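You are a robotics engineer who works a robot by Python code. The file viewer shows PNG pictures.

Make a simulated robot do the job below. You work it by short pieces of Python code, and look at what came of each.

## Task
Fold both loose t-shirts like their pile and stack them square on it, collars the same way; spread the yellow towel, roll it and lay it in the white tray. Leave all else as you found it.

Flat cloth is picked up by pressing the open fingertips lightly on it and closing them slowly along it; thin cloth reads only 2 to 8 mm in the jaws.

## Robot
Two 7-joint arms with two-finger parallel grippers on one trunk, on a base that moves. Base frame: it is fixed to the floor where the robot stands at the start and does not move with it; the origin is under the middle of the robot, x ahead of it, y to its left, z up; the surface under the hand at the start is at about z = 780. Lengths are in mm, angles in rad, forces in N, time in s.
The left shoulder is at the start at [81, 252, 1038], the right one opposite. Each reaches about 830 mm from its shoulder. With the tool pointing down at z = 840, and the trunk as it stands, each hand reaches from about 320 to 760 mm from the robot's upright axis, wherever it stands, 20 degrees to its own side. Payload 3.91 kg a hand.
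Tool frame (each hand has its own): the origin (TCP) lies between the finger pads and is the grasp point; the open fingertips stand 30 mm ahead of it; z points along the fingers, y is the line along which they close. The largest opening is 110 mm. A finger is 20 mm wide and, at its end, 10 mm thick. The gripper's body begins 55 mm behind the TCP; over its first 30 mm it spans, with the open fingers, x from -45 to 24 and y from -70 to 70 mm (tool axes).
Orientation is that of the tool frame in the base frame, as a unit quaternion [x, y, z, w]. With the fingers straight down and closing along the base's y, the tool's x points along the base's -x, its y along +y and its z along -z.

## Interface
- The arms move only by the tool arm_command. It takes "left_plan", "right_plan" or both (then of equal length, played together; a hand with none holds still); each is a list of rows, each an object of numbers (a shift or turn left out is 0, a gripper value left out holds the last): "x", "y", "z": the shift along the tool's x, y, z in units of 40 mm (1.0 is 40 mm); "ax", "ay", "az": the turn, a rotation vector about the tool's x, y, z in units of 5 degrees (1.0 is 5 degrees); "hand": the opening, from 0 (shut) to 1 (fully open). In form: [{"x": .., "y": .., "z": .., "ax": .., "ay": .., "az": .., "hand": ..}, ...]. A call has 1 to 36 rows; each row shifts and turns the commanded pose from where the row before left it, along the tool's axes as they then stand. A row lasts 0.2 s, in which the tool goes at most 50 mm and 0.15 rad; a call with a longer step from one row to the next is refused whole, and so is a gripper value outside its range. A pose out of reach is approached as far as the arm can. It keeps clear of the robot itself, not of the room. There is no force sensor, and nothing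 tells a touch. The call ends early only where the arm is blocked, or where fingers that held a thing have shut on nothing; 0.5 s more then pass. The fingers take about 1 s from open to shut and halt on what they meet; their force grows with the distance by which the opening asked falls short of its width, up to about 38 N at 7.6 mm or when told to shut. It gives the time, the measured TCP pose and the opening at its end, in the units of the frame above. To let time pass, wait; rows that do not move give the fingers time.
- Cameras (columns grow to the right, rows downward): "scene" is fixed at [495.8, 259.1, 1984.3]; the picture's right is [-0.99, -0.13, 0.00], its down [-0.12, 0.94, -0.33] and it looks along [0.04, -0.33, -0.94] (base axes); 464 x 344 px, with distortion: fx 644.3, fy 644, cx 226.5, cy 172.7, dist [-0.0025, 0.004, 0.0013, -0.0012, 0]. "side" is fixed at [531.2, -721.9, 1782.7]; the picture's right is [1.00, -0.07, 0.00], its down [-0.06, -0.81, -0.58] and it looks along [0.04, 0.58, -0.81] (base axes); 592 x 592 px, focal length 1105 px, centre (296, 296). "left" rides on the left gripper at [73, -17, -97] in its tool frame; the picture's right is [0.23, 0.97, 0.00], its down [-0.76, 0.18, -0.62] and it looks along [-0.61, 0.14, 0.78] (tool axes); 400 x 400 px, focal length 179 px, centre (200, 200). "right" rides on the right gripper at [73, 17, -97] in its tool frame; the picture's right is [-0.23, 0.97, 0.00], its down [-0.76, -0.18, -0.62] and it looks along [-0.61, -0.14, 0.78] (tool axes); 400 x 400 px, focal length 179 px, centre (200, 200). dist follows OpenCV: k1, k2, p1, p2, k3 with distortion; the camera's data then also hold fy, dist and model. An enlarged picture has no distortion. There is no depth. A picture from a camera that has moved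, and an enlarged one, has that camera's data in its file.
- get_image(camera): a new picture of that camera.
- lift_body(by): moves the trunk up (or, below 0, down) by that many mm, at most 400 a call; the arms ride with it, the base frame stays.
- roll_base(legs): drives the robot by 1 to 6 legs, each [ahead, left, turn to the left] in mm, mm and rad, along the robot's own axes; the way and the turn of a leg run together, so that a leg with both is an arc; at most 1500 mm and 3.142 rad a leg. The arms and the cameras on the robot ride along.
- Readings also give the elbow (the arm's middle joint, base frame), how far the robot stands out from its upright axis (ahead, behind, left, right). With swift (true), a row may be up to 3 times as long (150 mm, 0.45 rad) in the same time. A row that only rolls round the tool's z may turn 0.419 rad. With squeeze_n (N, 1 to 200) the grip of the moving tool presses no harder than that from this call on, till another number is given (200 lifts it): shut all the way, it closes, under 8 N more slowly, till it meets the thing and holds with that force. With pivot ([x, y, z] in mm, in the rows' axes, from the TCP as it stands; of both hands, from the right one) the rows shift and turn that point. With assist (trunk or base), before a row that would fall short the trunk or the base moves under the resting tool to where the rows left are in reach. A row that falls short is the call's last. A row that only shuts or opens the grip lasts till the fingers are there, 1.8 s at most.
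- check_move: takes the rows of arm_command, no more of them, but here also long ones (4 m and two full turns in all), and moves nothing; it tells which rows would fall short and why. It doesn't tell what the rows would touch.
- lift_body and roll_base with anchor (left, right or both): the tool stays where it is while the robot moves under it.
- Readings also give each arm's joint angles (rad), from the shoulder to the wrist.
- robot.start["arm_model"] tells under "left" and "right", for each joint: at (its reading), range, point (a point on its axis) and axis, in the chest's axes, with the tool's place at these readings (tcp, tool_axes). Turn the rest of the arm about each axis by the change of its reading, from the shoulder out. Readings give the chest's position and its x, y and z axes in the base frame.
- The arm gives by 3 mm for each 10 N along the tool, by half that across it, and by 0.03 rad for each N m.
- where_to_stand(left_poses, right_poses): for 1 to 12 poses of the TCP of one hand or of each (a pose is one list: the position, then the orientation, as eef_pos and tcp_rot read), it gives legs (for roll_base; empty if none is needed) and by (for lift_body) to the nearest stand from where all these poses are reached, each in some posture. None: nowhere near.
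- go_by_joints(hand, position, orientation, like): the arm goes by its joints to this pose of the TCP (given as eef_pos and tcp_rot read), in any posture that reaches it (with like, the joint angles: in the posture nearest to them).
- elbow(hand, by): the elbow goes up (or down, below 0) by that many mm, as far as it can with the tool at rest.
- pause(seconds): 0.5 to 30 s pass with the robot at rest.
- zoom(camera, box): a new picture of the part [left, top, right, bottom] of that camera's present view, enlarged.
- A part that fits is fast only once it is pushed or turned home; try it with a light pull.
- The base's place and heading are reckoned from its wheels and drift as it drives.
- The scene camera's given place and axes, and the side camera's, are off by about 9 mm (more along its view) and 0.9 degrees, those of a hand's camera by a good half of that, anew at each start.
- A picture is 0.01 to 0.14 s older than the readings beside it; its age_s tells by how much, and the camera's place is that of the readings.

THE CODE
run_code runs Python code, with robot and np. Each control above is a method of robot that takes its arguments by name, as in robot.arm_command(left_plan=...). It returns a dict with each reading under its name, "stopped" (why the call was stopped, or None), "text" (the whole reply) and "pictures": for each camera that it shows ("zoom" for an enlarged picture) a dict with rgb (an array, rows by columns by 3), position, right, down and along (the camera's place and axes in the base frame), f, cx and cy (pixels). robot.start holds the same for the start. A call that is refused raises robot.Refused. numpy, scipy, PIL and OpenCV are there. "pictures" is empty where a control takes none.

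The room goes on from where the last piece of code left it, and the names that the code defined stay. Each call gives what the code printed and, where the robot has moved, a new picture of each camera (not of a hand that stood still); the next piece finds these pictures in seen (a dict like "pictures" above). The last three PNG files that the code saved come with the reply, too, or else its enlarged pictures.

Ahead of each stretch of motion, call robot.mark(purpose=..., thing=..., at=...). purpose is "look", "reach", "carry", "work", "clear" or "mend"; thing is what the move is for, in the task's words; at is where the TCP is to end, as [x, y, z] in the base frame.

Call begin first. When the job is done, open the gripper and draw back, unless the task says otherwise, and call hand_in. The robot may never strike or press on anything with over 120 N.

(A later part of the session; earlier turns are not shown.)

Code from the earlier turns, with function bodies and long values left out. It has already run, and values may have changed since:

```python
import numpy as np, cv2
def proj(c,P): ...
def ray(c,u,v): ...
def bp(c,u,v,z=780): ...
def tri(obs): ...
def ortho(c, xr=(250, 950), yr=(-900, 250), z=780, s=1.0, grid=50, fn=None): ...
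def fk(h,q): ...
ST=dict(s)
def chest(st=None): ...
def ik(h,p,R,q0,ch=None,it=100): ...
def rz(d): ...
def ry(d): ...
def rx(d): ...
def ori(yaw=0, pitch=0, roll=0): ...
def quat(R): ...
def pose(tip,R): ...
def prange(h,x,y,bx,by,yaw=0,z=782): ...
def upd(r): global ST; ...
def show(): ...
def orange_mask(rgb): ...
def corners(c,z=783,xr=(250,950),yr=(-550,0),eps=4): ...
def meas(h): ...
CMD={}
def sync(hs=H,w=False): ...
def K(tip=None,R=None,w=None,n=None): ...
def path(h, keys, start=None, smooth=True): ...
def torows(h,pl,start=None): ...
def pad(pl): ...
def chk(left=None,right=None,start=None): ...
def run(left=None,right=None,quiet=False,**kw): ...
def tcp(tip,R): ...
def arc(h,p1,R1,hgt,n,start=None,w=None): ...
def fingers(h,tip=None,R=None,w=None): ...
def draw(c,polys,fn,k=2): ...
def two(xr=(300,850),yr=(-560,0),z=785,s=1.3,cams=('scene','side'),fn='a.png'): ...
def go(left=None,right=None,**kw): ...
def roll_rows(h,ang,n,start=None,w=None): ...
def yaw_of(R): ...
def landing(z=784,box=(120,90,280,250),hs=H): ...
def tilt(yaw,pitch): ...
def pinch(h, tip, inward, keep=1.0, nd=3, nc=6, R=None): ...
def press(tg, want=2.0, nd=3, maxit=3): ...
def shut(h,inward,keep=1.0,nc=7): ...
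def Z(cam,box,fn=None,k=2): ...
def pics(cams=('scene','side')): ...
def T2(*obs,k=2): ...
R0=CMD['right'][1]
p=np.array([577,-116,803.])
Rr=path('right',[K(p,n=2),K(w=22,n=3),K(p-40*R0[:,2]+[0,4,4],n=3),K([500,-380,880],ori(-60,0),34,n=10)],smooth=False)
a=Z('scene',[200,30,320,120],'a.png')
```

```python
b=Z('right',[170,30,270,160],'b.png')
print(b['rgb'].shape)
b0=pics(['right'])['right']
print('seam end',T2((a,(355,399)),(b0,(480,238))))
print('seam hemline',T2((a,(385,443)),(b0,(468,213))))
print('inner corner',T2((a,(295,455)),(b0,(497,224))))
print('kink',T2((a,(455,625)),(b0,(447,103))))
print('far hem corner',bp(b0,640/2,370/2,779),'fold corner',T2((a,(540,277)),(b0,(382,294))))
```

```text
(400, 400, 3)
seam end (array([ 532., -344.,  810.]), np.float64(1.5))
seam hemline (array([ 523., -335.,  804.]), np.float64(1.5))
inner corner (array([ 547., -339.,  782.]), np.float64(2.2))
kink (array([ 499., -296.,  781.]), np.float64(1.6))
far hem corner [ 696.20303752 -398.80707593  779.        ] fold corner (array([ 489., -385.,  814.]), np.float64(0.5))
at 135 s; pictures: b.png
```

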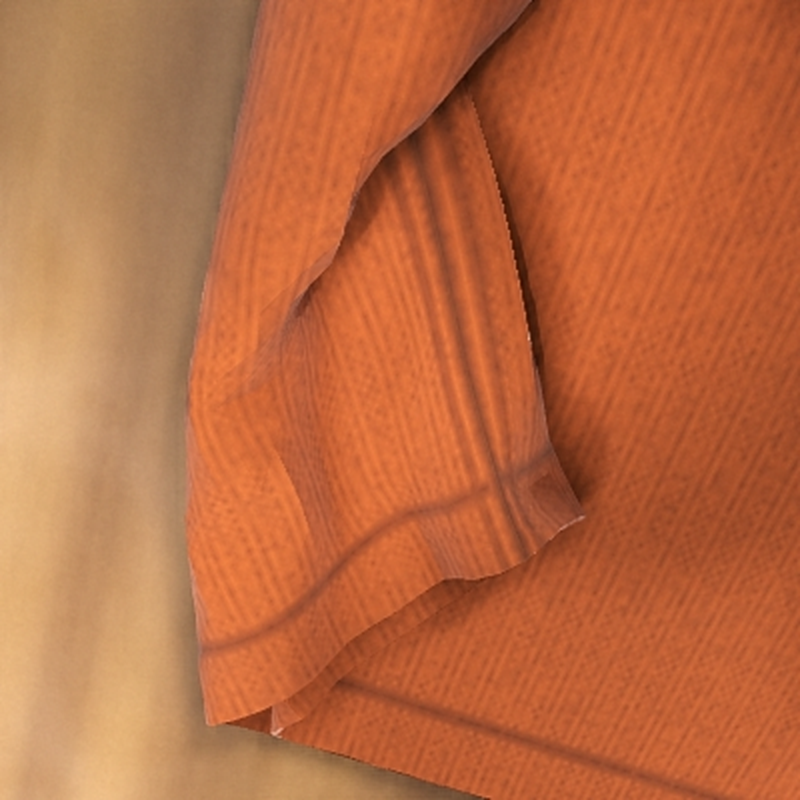

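```python
Rr=path('right',[K([524,-336,830],ori(-58,0),38,n=4),K([526,-333,789],n=3)])
Rr+=path('right',[K(w=0,n=6),K(n=1)],start=Rr[-1],smooth=False)
robot.mark(purpose='mend',thing='orange t-shirt',at=tcp(*Rr[-1][:2]))
r=go(None,Rr); a=Z('right',[120,70,280,230],'a.png')
if ST['right_gripper_width']>1.2:
    Rr=path('right',[K([520,-352,808],tilt(-70,-10),n=3),K([520,-386,802],tilt(-88,-25),n=5)])
    r=go(None,Rr); b=Z('right',[0,0,400,400],'b.png');two(fn='c.png',yr=(-500,60))
```

```text
right tip [ 525.9 -332.2  788.2] err [-0.1  0.8 -0.8] rot err 0.3 w 2.2 q [ 2.39  0.61 -1.96  1.85 -1.45  1.28 -0.94]
t 139.2 chest [85.2, -178.4, 1048.9]
right tip [ 519.7 -385.5  801.1] err [-0.3  0.5 -0.9] rot err 0.4 w 2.2 q [ 2.34  0.58 -1.96  1.48 -1.07  1.6  -0.8 ]
t 142.5 chest [85.4, -178.5, 1048.9]
at 143 s; pictures: scene, right, side, a.png, b.png, c.png
```

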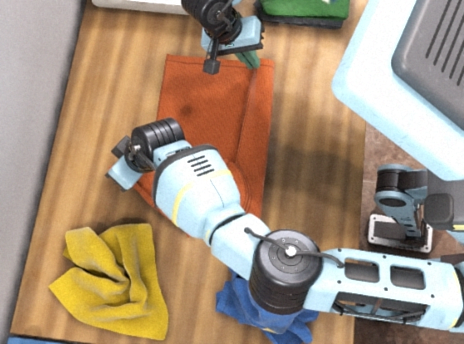

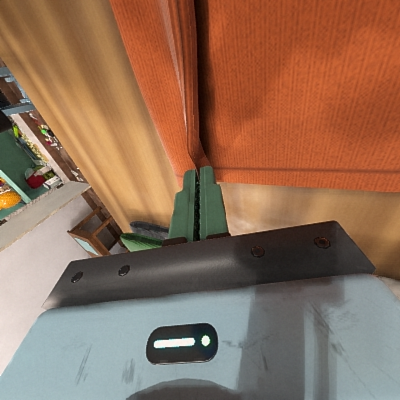

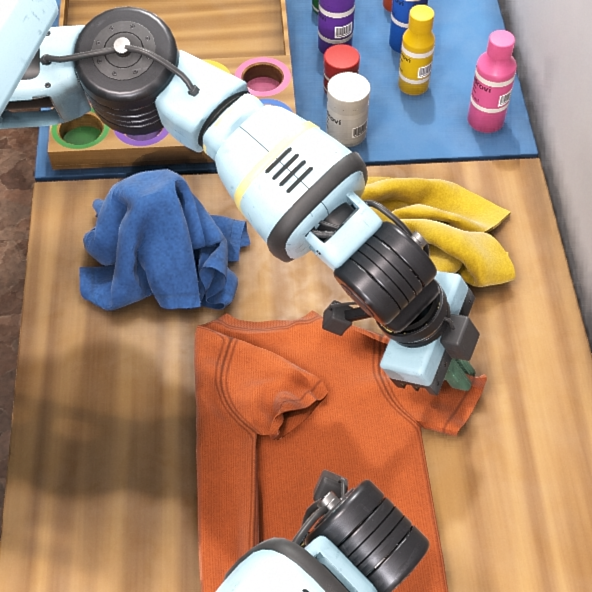

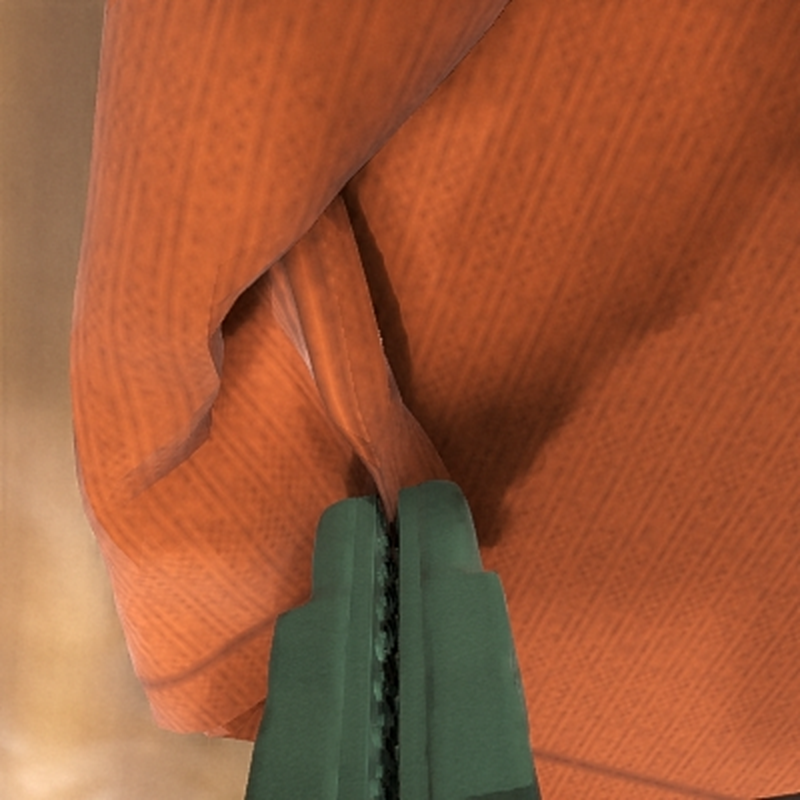

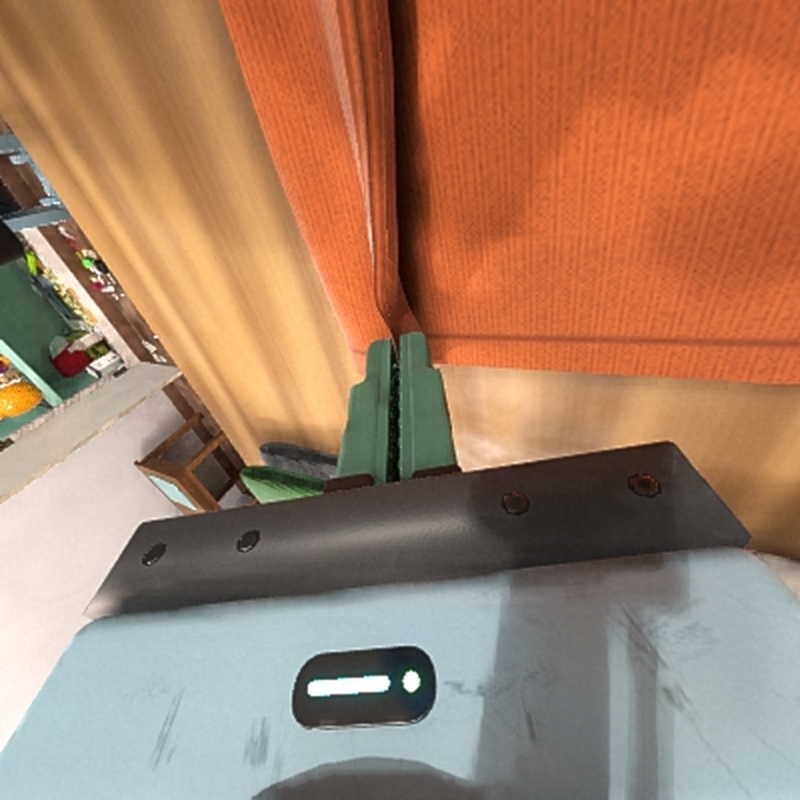

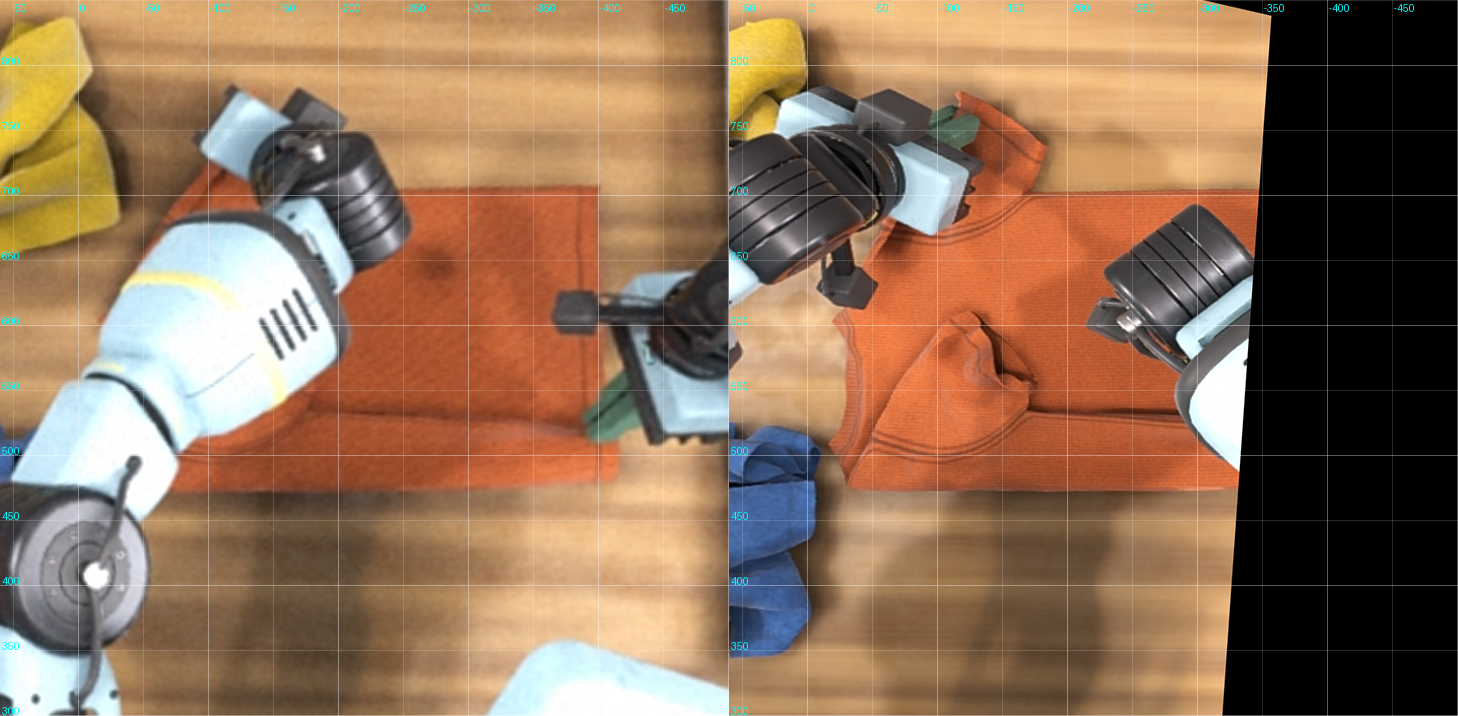

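```python
R0=CMD['right'][1]; p=np.array([520,-383,797.])
Rr=path('right',[K(p,n=1),K(w=22,n=3),K(p-35*R0[:,2]+[8,0,-3],n=3)],smooth=False)
Rr+=path('right',[K([660,-378,835],ori(-90,0),31,n=5),K([682,-377,789],n=4)],start=Rr[-1])
robot.mark(purpose='reach',thing='orange t-shirt',at=tcp(*Rr[-1][:2]))
r=go(None,Rr); landing(z=779,hs=['right']);two(fn='c.png',yr=(-500,60))
```

```text
right tip [ 682.1 -375.6  789.4] err [0.1 1.4 0.4] rot err 0.4 w 30.7 q [ 2.3   0.39 -1.96  1.07 -1.29  1.34 -0.94]
t 146.7 chest [85.1, -178.4, 1049.6]
at 147 s; pictures: scene, right, side, b.png, c.png
```

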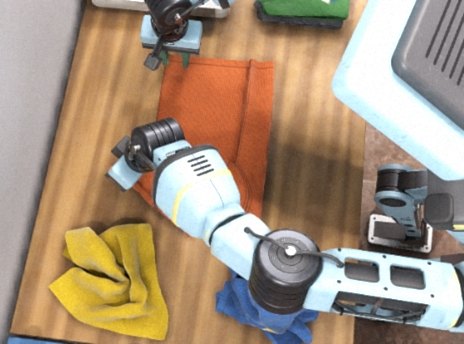

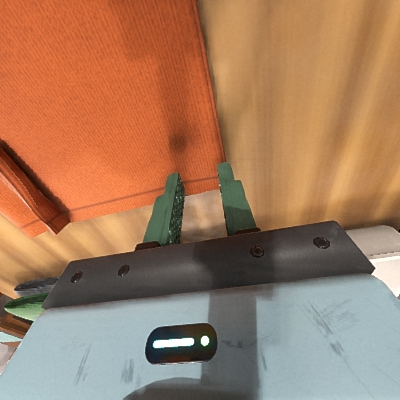

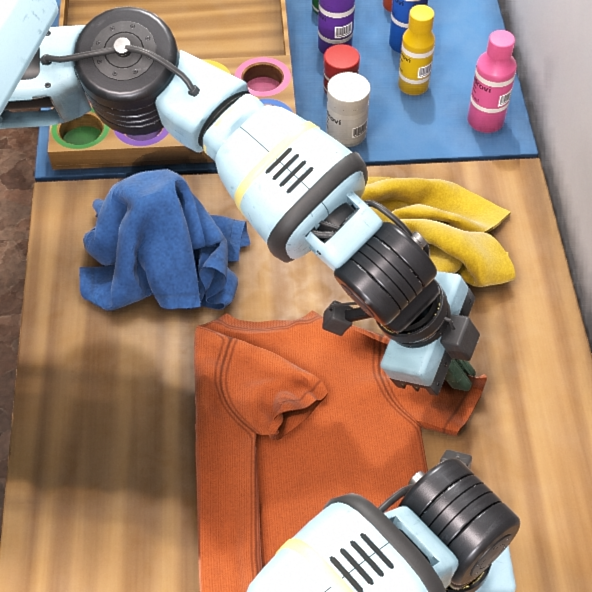

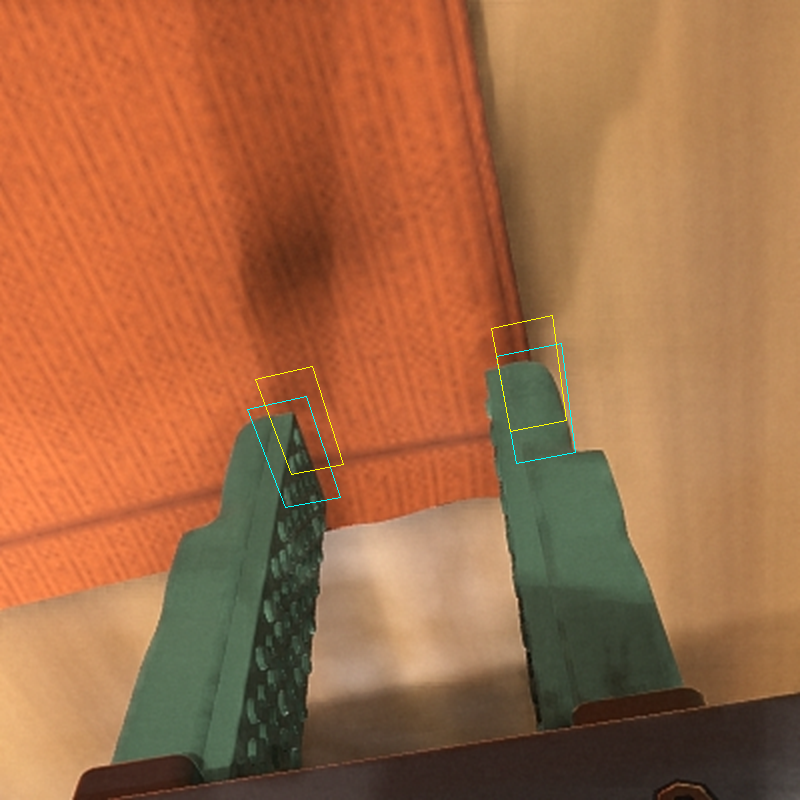

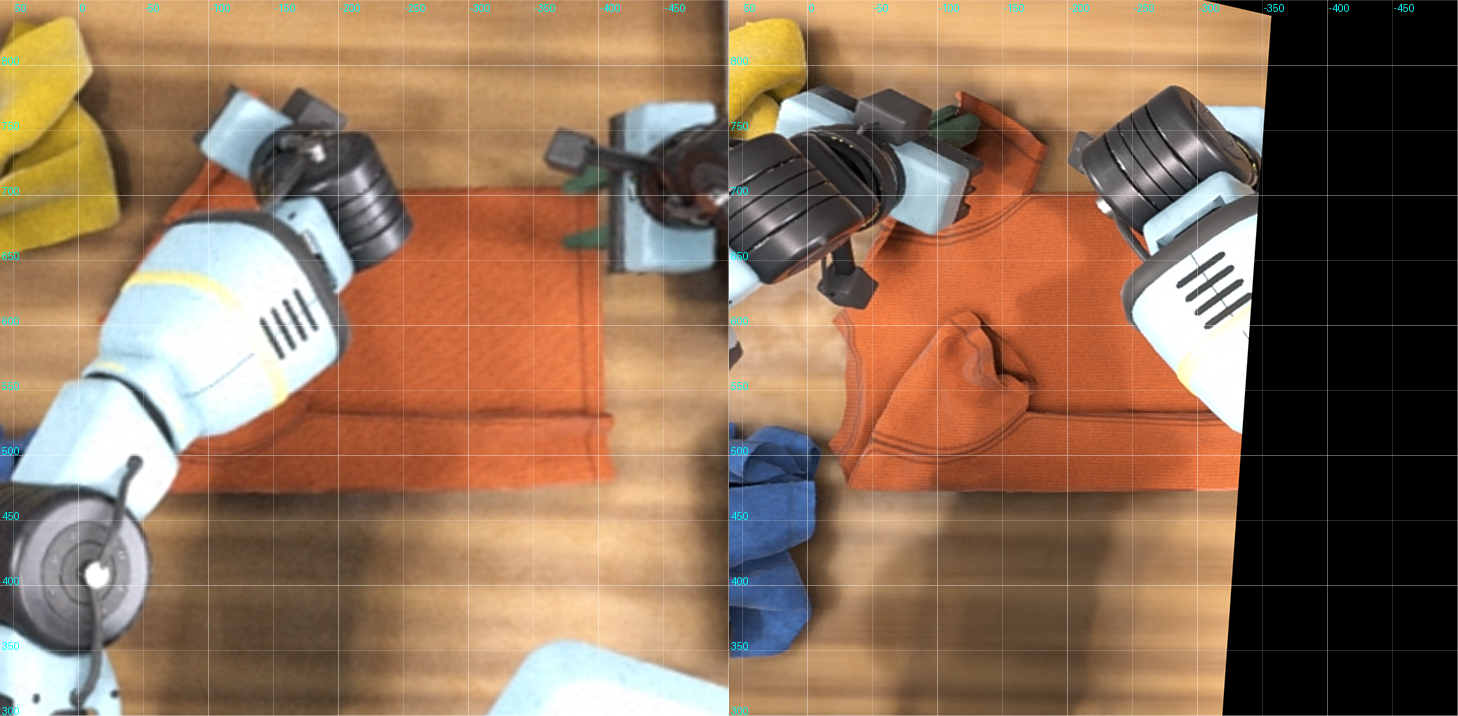

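```python
robot.mark(purpose='work',thing='orange t-shirt',at=[600,-380,820])
press({'right':[681.5,-377,774.5]})
r=go(None,shut('right',[-1,0]))
if ST['right_gripper_width']>1.2:
    L=arc('left',[540,-120,812],rx(-8)@tilt(-148,15),95,18); Rr=arc('right',[613,-379,799],tilt(-90,42),24,18)
    r=go(L,Rr); a=Z('left',[0,0,400,400],'a.png');two(fn='c.png',yr=(-500,60)); b=Z('right',[0,0,400,400],'b.png')
```

```text
held back {'right': np.float64(1.6)} {'right': np.float64(776.1)}
right tip [ 668.7 -375.7  776.1] err [0.7 1.3 1.6] rot err 0.3 w 3.7 q [ 2.29  0.43 -1.97  1.16 -1.32  1.3  -0.89]
t 149.3 chest [84.9, -178.3, 1049.6]
left tip [ 540.6 -119.1  812.4] err [0.6 0.9 0.4] rot err 0.4 w 2.2 q [ 2.45  0.44 -1.96  1.92  1.47 -1.08 -1.06]
right tip [ 612.6 -377.7  799.1] err [-0.4  1.3  0.1] rot err 0.4 w 3.3 q [ 2.42  0.76 -2.14  2.09 -2.41  1.07  0.1 ]
t 153.4 chest [85.1, -178.5, 1049.5]
at 153 s; pictures: scene, right, left, side, a.png, c.png, b.png
```

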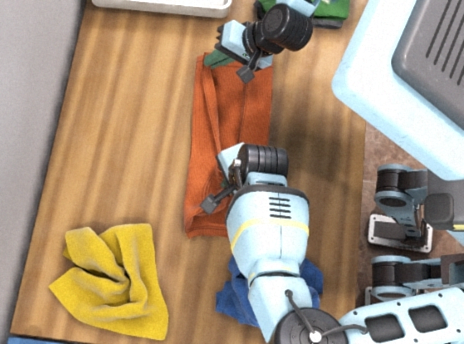

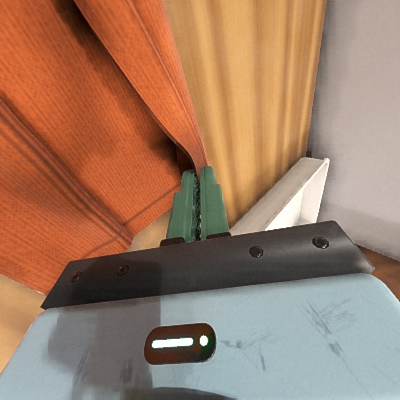

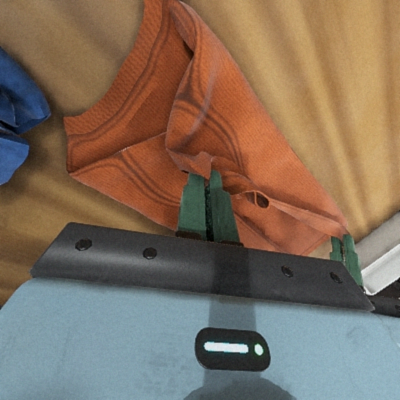

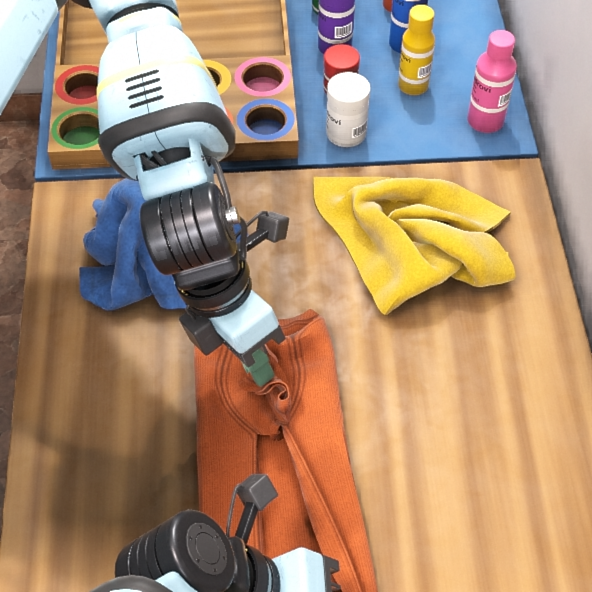

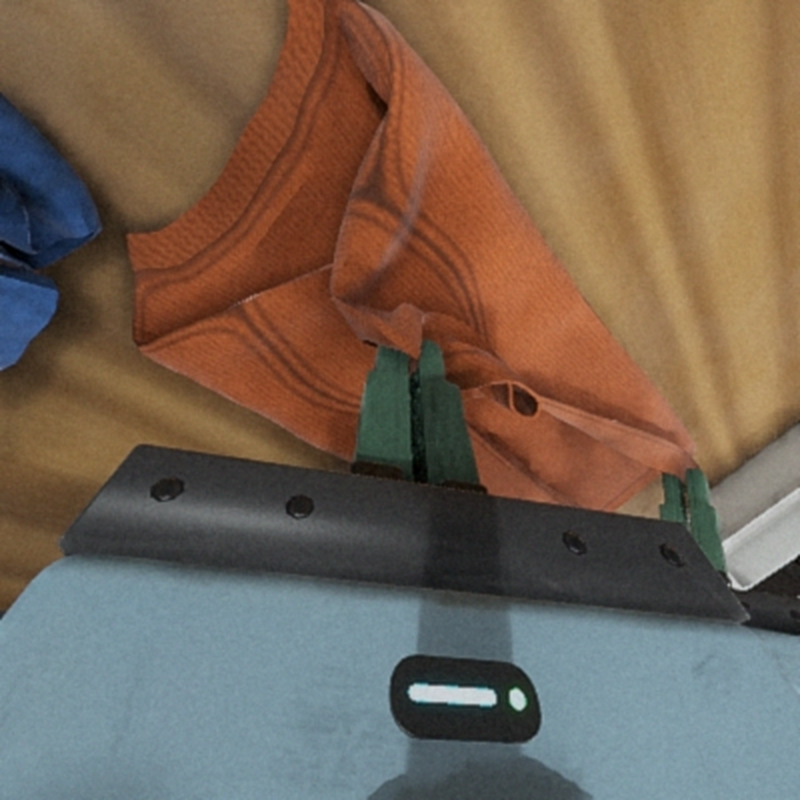

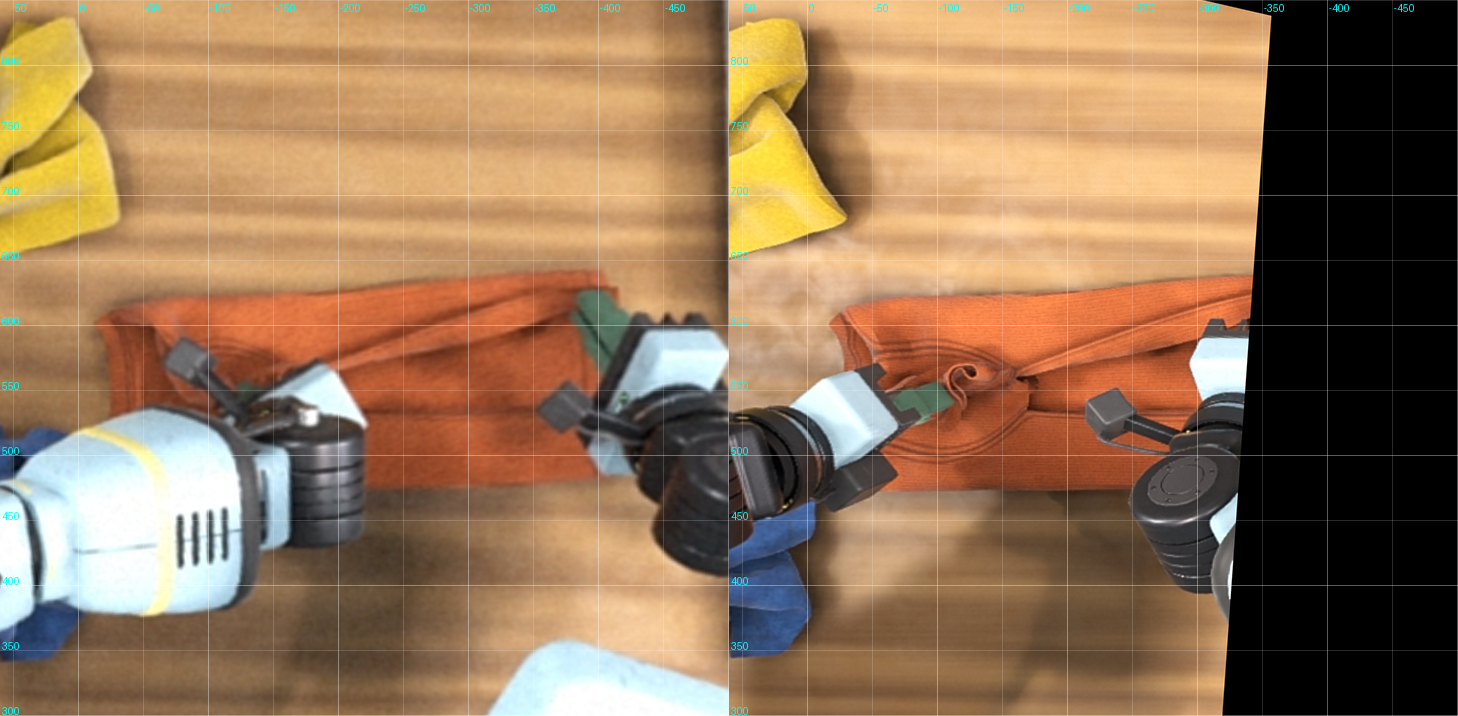

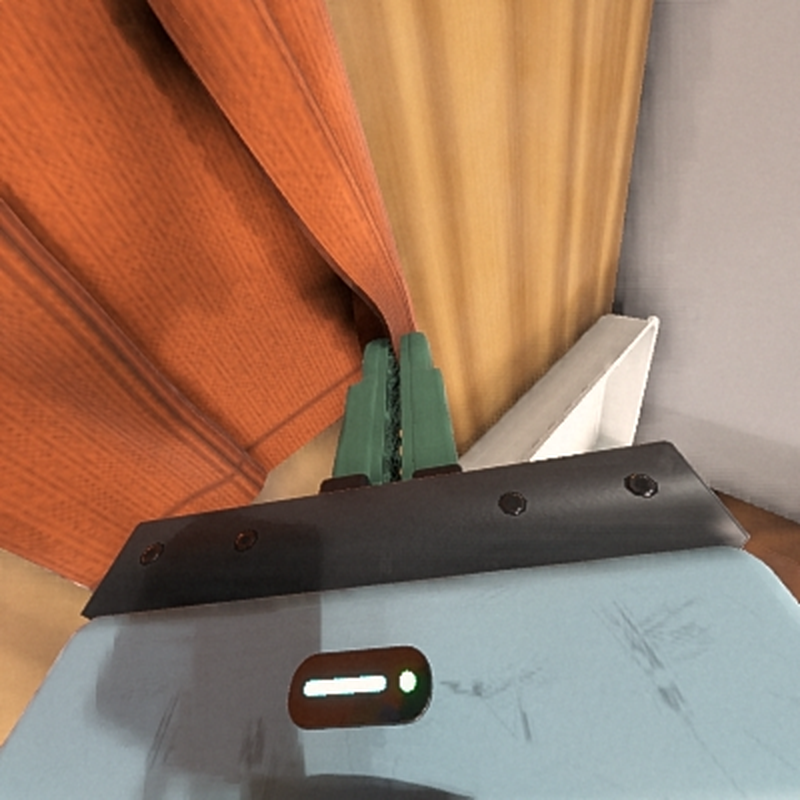

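```python
L=path('left',[K([600,-108,868],rx(-8)@tilt(-125,12),n=4),K([675,-104,868],rx(-8)@tilt(-100,12),n=4),K([645,-100,885],rx(-10)@tilt(-125,10),n=4),K([595,-100,868],rx(-14)@tilt(-150,8),n=4),K([552,-100,814],rx(-20)@tilt(-155,10),n=4)])
robot.mark(purpose='work',thing='orange t-shirt',at=tcp(*L[-1][:2]))
r=go(L,None); a=Z('left',[0,0,400,400],'a.png');two(fn='c.png',yr=(-500,60)); b=Z('side',[170,290,400,520],'b.png')
```

```text
left tip [552.2 -99.1 814.2] err [0.2 0.9 0.2] rot err 0.3 w 2.2 q [ 2.33  0.63 -1.85  1.89  1.59 -0.98 -1.42]
t 157.8 chest [85.2, -178.3, 1048.8]
at 158 s; pictures: scene, left, side, a.png, c.png, b.png
```

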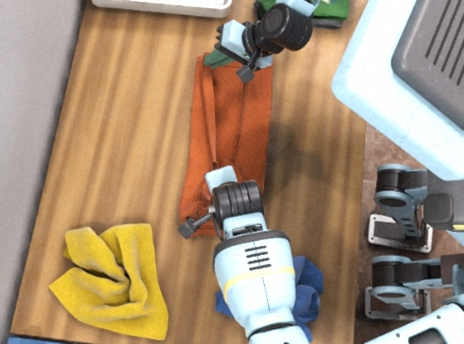

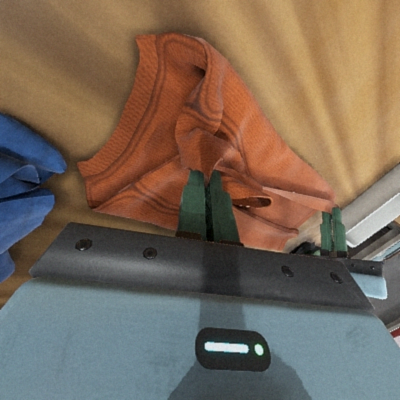

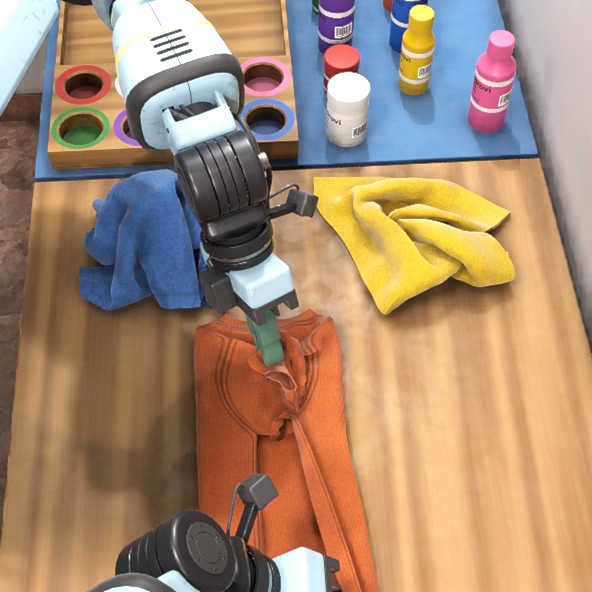

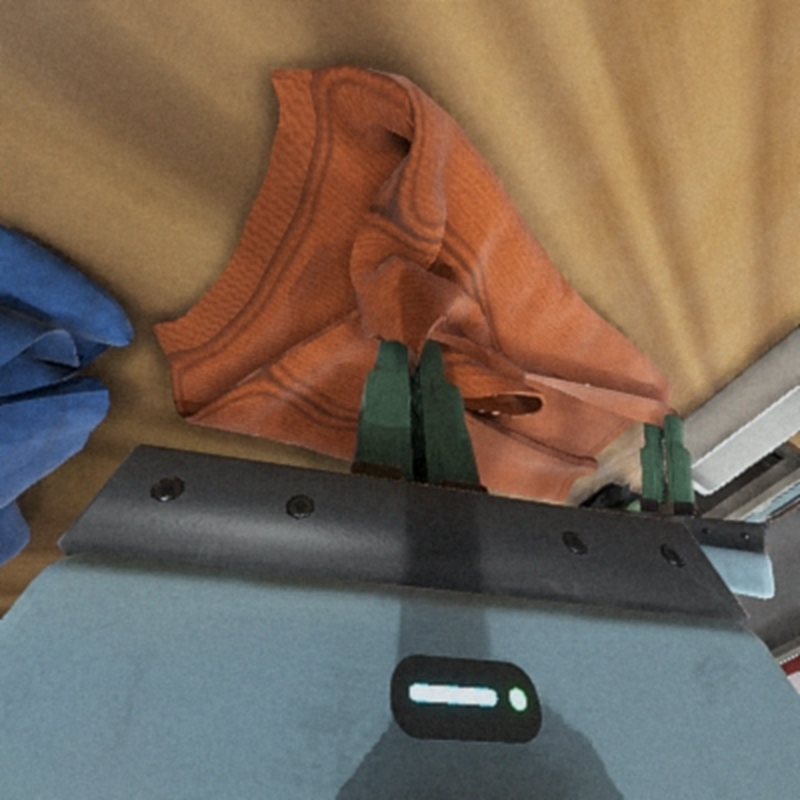

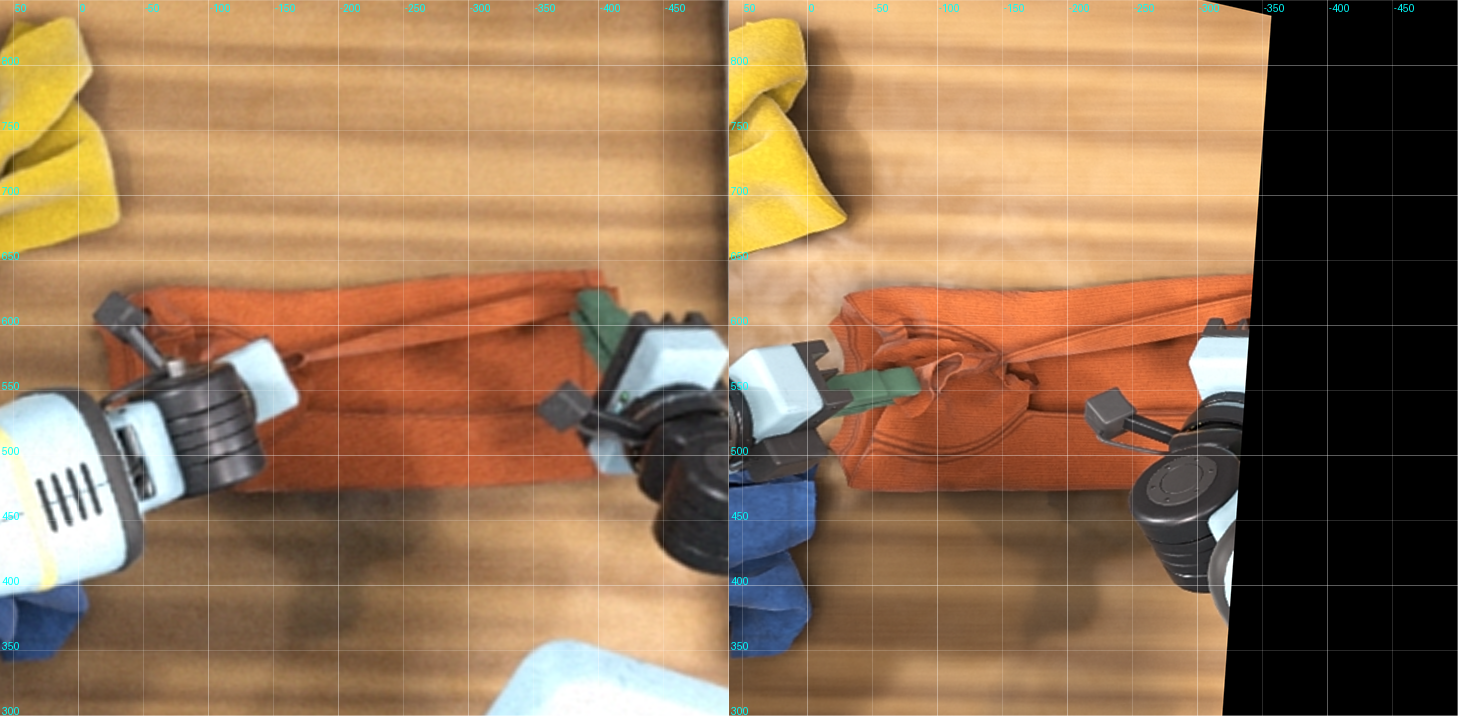

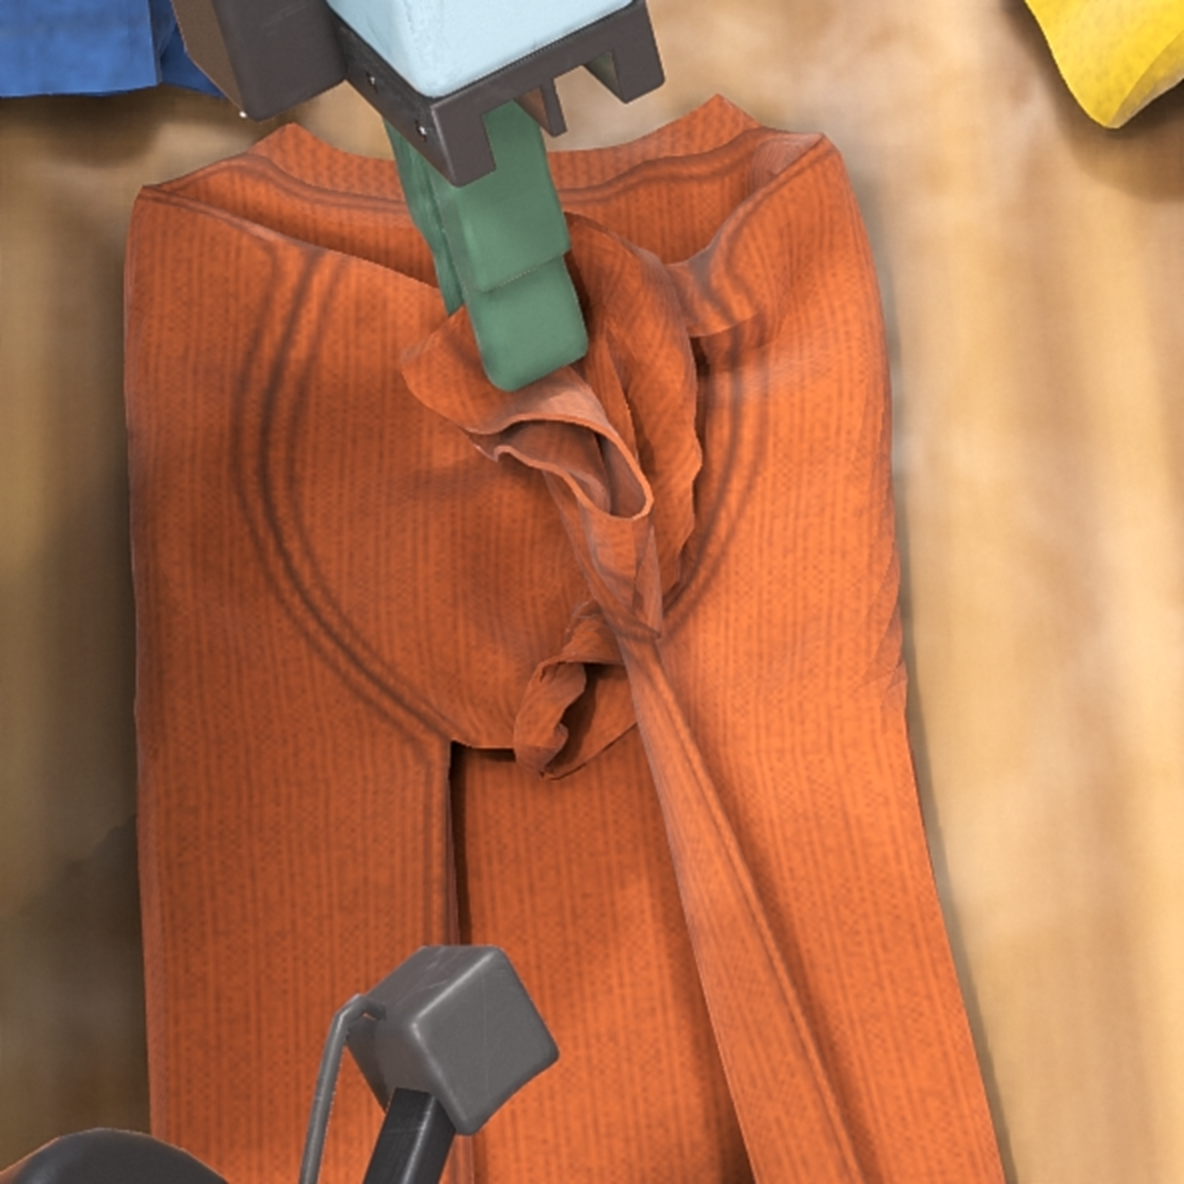

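```python
R0=CMD['right'][1]; p=np.array([610,-379,797.])
Rr=path('right',[K(p,n=1),K(p+[-2,0,0],w=22,n=3),K(p-35*R0[:,2]+[-15,0,-12],n=3)],smooth=False)
RP=rx(35)@tilt(-170,-5)
Rr+=path('right',[K([600,-280,860],rx(18)@tilt(-130,15),10,n=8),K([614,-150,820],RP,0,n=8),K([614,-135,785],n=3)],start=Rr[-1])
L=path('left',[K(n=len(Rr))])
L2=path('left',[K([528,-108,818],rx(-20)@tilt(-155,18),n=3),K([503,-116,808],rx(-20)@tilt(-155,25),n=4)])
_=chk(L+L2,Rr+[Rr[-1]]*7)
robot.mark(purpose='mend',thing='orange t-shirt',at=tcp(*Rr[-1][:2]))
r=go(L,Rr); a=Z('left',[0,0,400,400],'a.png'); b=Z('right',[0,0,400,400],'b.png')
```

```text
check: every row is in reach
left tip [552.1 -99.1 814.5] err [0.1 0.9 0.5] rot err 0.3 w 2.2 q [ 2.33  0.63 -1.85  1.88  1.59 -0.98 -1.42]
right tip [ 612.9 -134.2  785.2] err [-1.1  0.8  0.2] rot err 0.4 w 0.0 q [ 2.09  0.27 -1.69  1.21 -1.09  1.    0.56]
t 163.7 chest [85.4, -178.6, 1049.7]
at 164 s; pictures: scene, right, side, a.png, b.png
```

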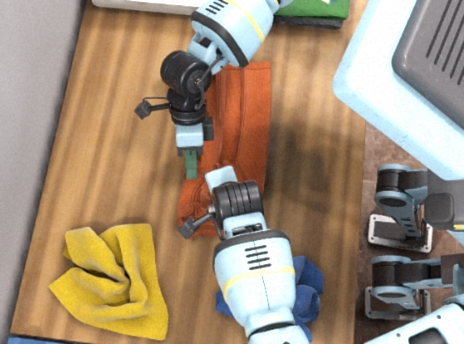

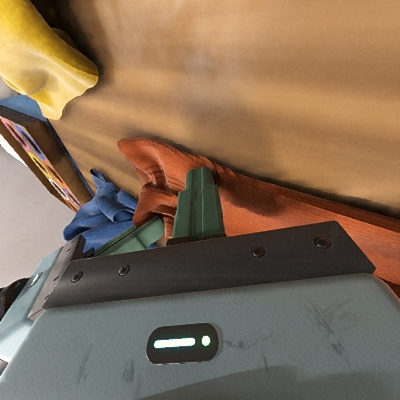

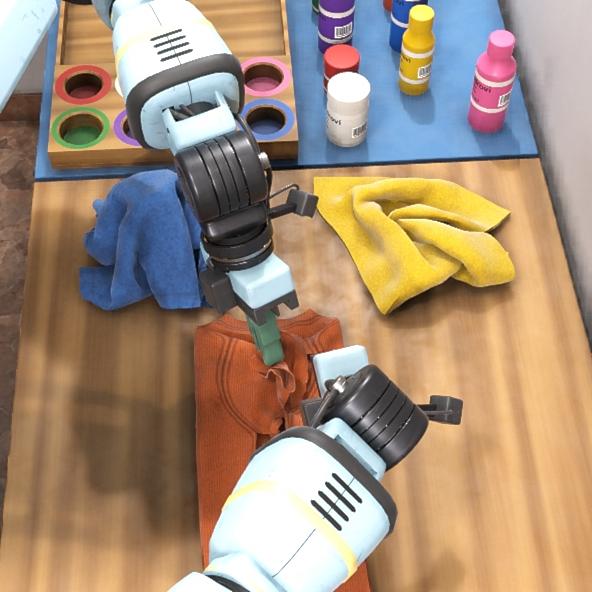

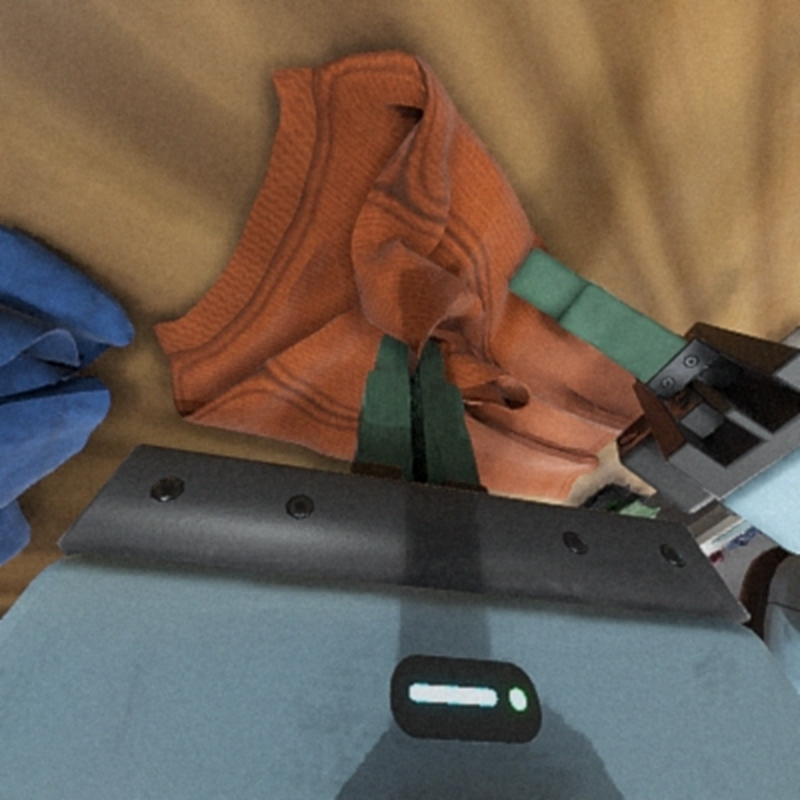

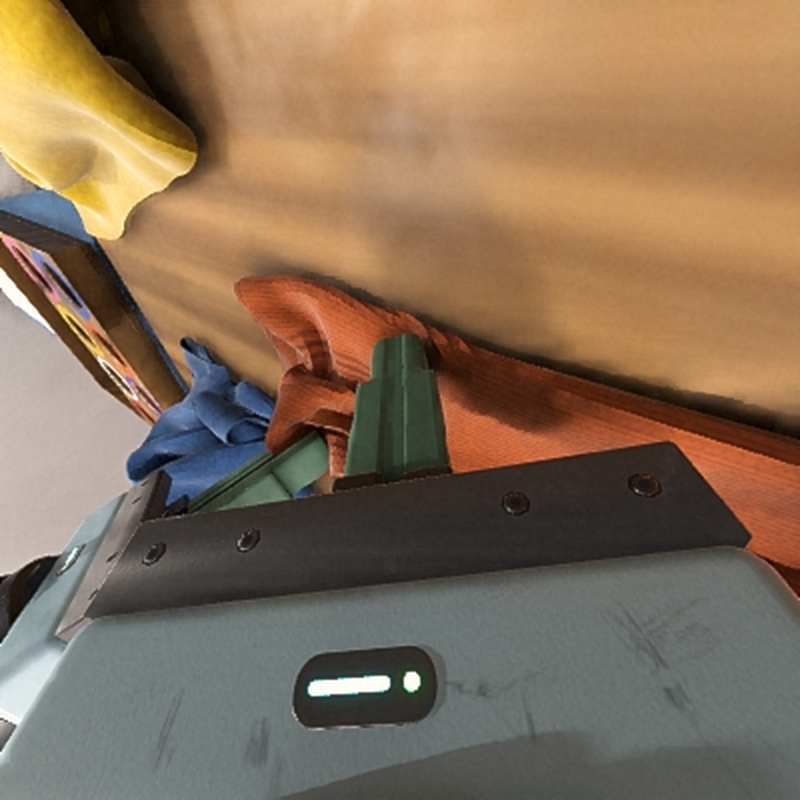

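```python
Rr=path('right',[K([614,-135,779.5],n=2)]); 
L=path('left',[K(n=2),K([528,-106,820],rx(-20)@tilt(-155,18),n=3),K([503,-112,810],rx(-20)@tilt(-155,25),n=4)])
r=go(L,Rr); a=Z('left',[60,0,340,280],'a.png'); b=Z('side',[170,290,400,520],'b.png')
```

```text
left tip [ 502.9 -111.8  809.6] err [-0.1  0.2 -0.4] rot err 0.4 w 2.2 q [ 2.34  0.64 -1.92  2.24  1.02 -1.02 -0.84]
right tip [ 613.8 -133.7  782.8] err [-0.2  1.3  3.3] rot err 0.5 w 0.0 q [ 2.08  0.27 -1.69  1.2  -1.09  1.    0.55]
t 166.0 chest [85.2, -178.7, 1049.4]
at 166 s; pictures: scene, left, side, a.png, b.png
```

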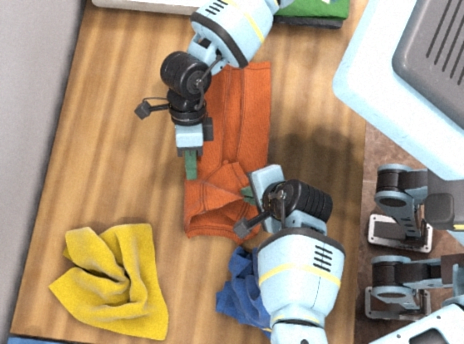

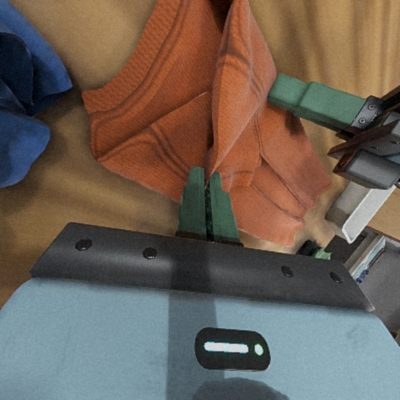

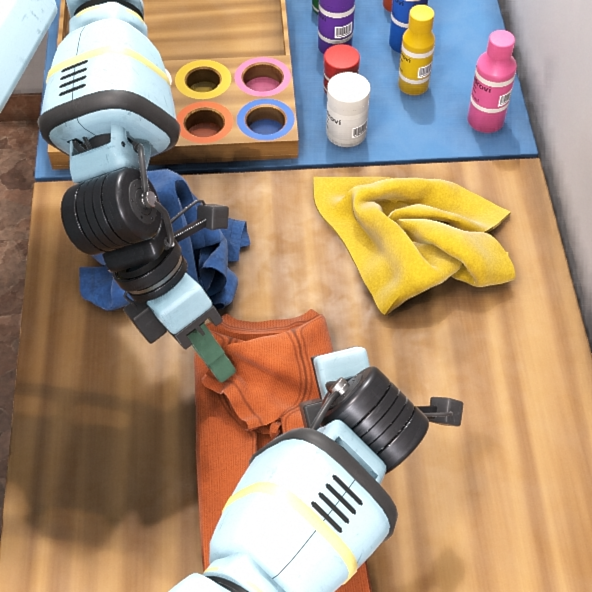

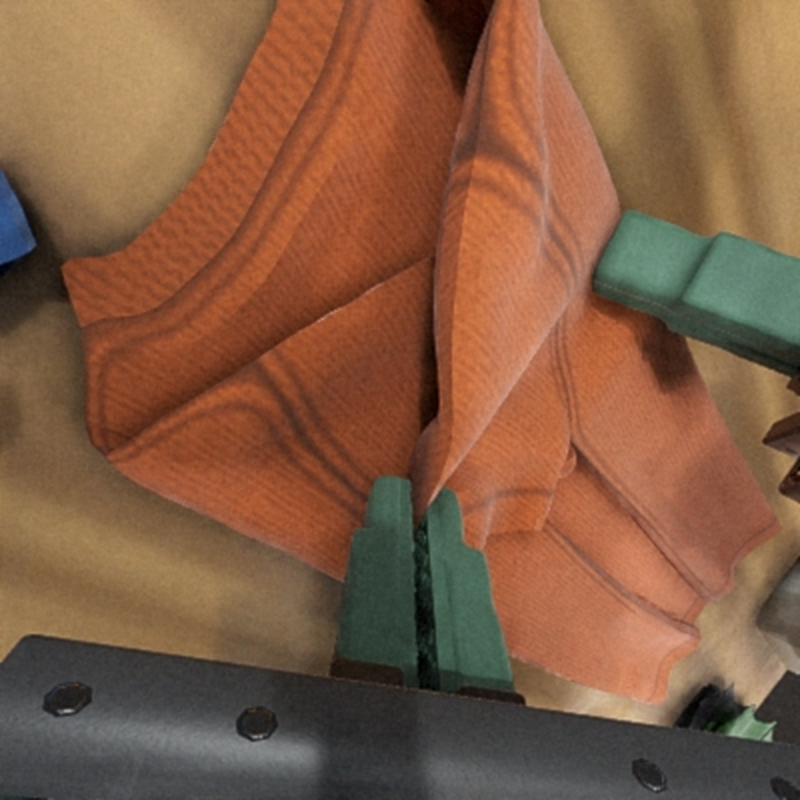

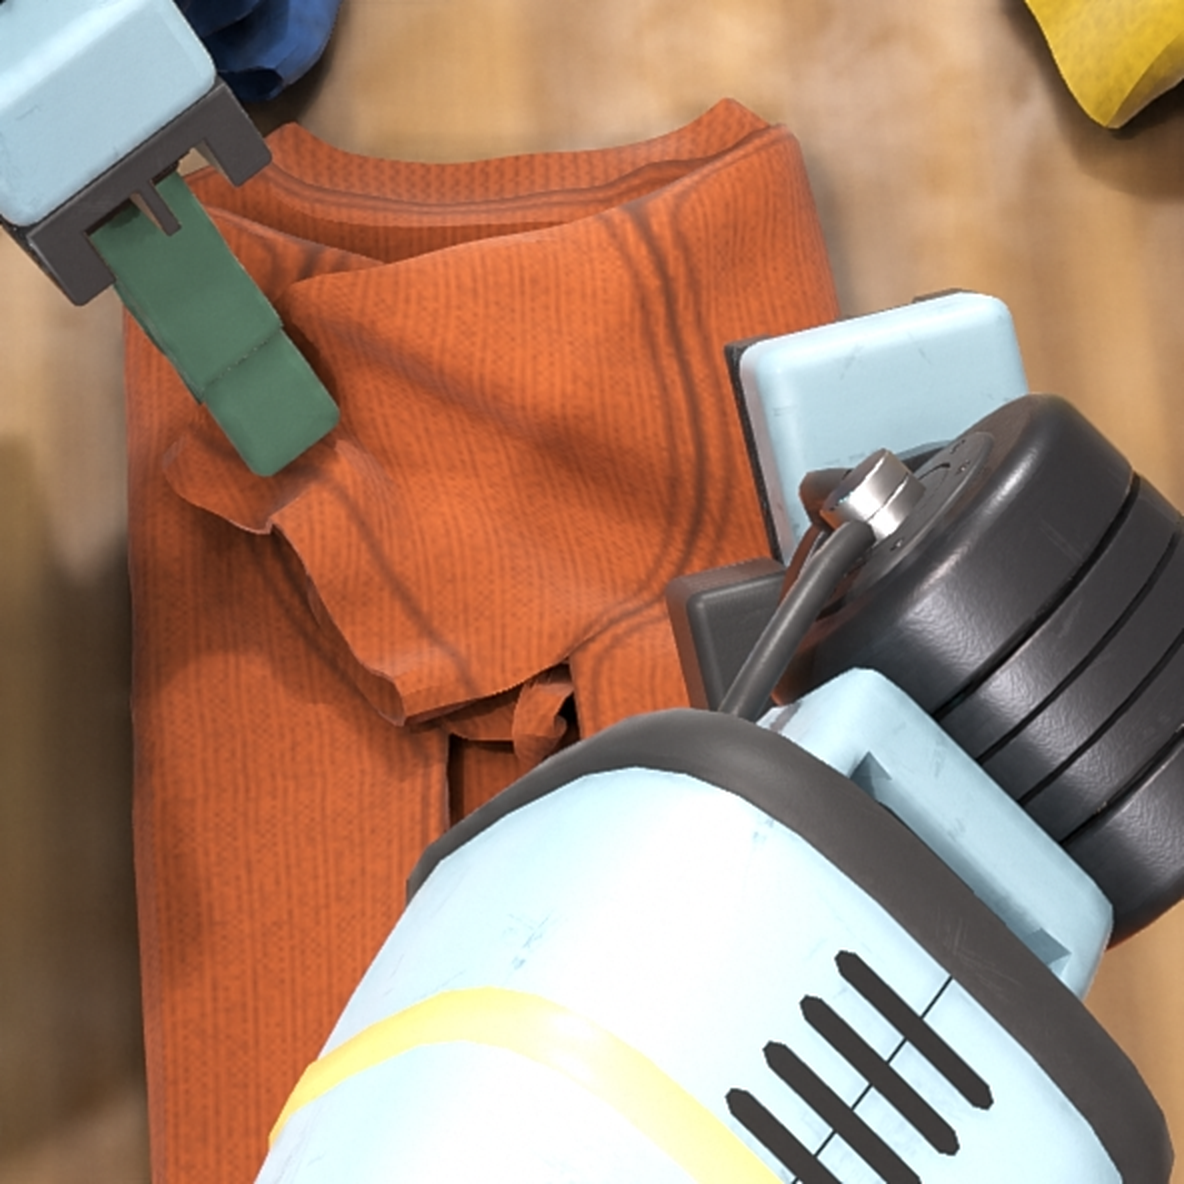

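```python
R0=CMD['left'][1]; p=np.array([507,-108,805.])
L=path('left',[K(p,n=2),K(w=20,n=3),K(p-45*R0[:,2]+[0,4,4],n=3),K([540,-120,930],tilt(-165,5),36,n=6)],smooth=False)
R1=CMD['right'][1]
Rr=path('right',[K(n=5),K(np.array([614,-135,783])-45*R1[:,2]+[0,0,8],n=3),K([540,-330,900],tilt(-125,10),20,n=7)],smooth=False)
robot.mark(purpose='clear',thing='orange t-shirt',at=tcp(*L[-1][:2]))
r=go(L,Rr)
robot.mark(purpose='reach',thing='orange t-shirt',at=[615,-380,830])
r=upd(robot.roll_base(legs=[[45,-125,0]])); show(); sync()
two(fn='c.png',yr=(-500,60)); a=Z('scene',[170,40,300,140],'a.png')
```

```text
left tip [ 540.4 -119.5  930.3] err [0.4 0.5 0.3] rot err 0.1 w 36.6 q [ 2.58  0.35 -1.78  1.66  1.87 -1.46 -1.63]
right tip [ 539.7 -329.2  900.7] err [-0.3  0.8  0.7] rot err 0.2 w 20.0 q [ 2.58  0.65 -1.85  1.92 -1.43  1.38  0.28]
t 170.0 chest [85.2, -178.6, 1049.0]
left tip [ 586.4 -236.7  930.1] z [ 0.09 -0.   -1.  ] y [ 0.26 -0.97  0.02] w 36.6 q [ 2.58  0.35 -1.78  1.66  1.87 -1.46 -1.62]
right tip [ 585.5 -446.8  900.9] z [ 0.18  0.   -0.98] y [ 0.81 -0.57  0.14] w 20.0 q [ 2.58  0.65 -1.85  1.92 -1.43  1.38  0.28]
t 171.8 base [68.4, -296.8, 0.005] chest [131.1, -295.5, 1049.1] stopped None
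at 172 s; pictures: scene, right, left, side, c.png, a.png
```

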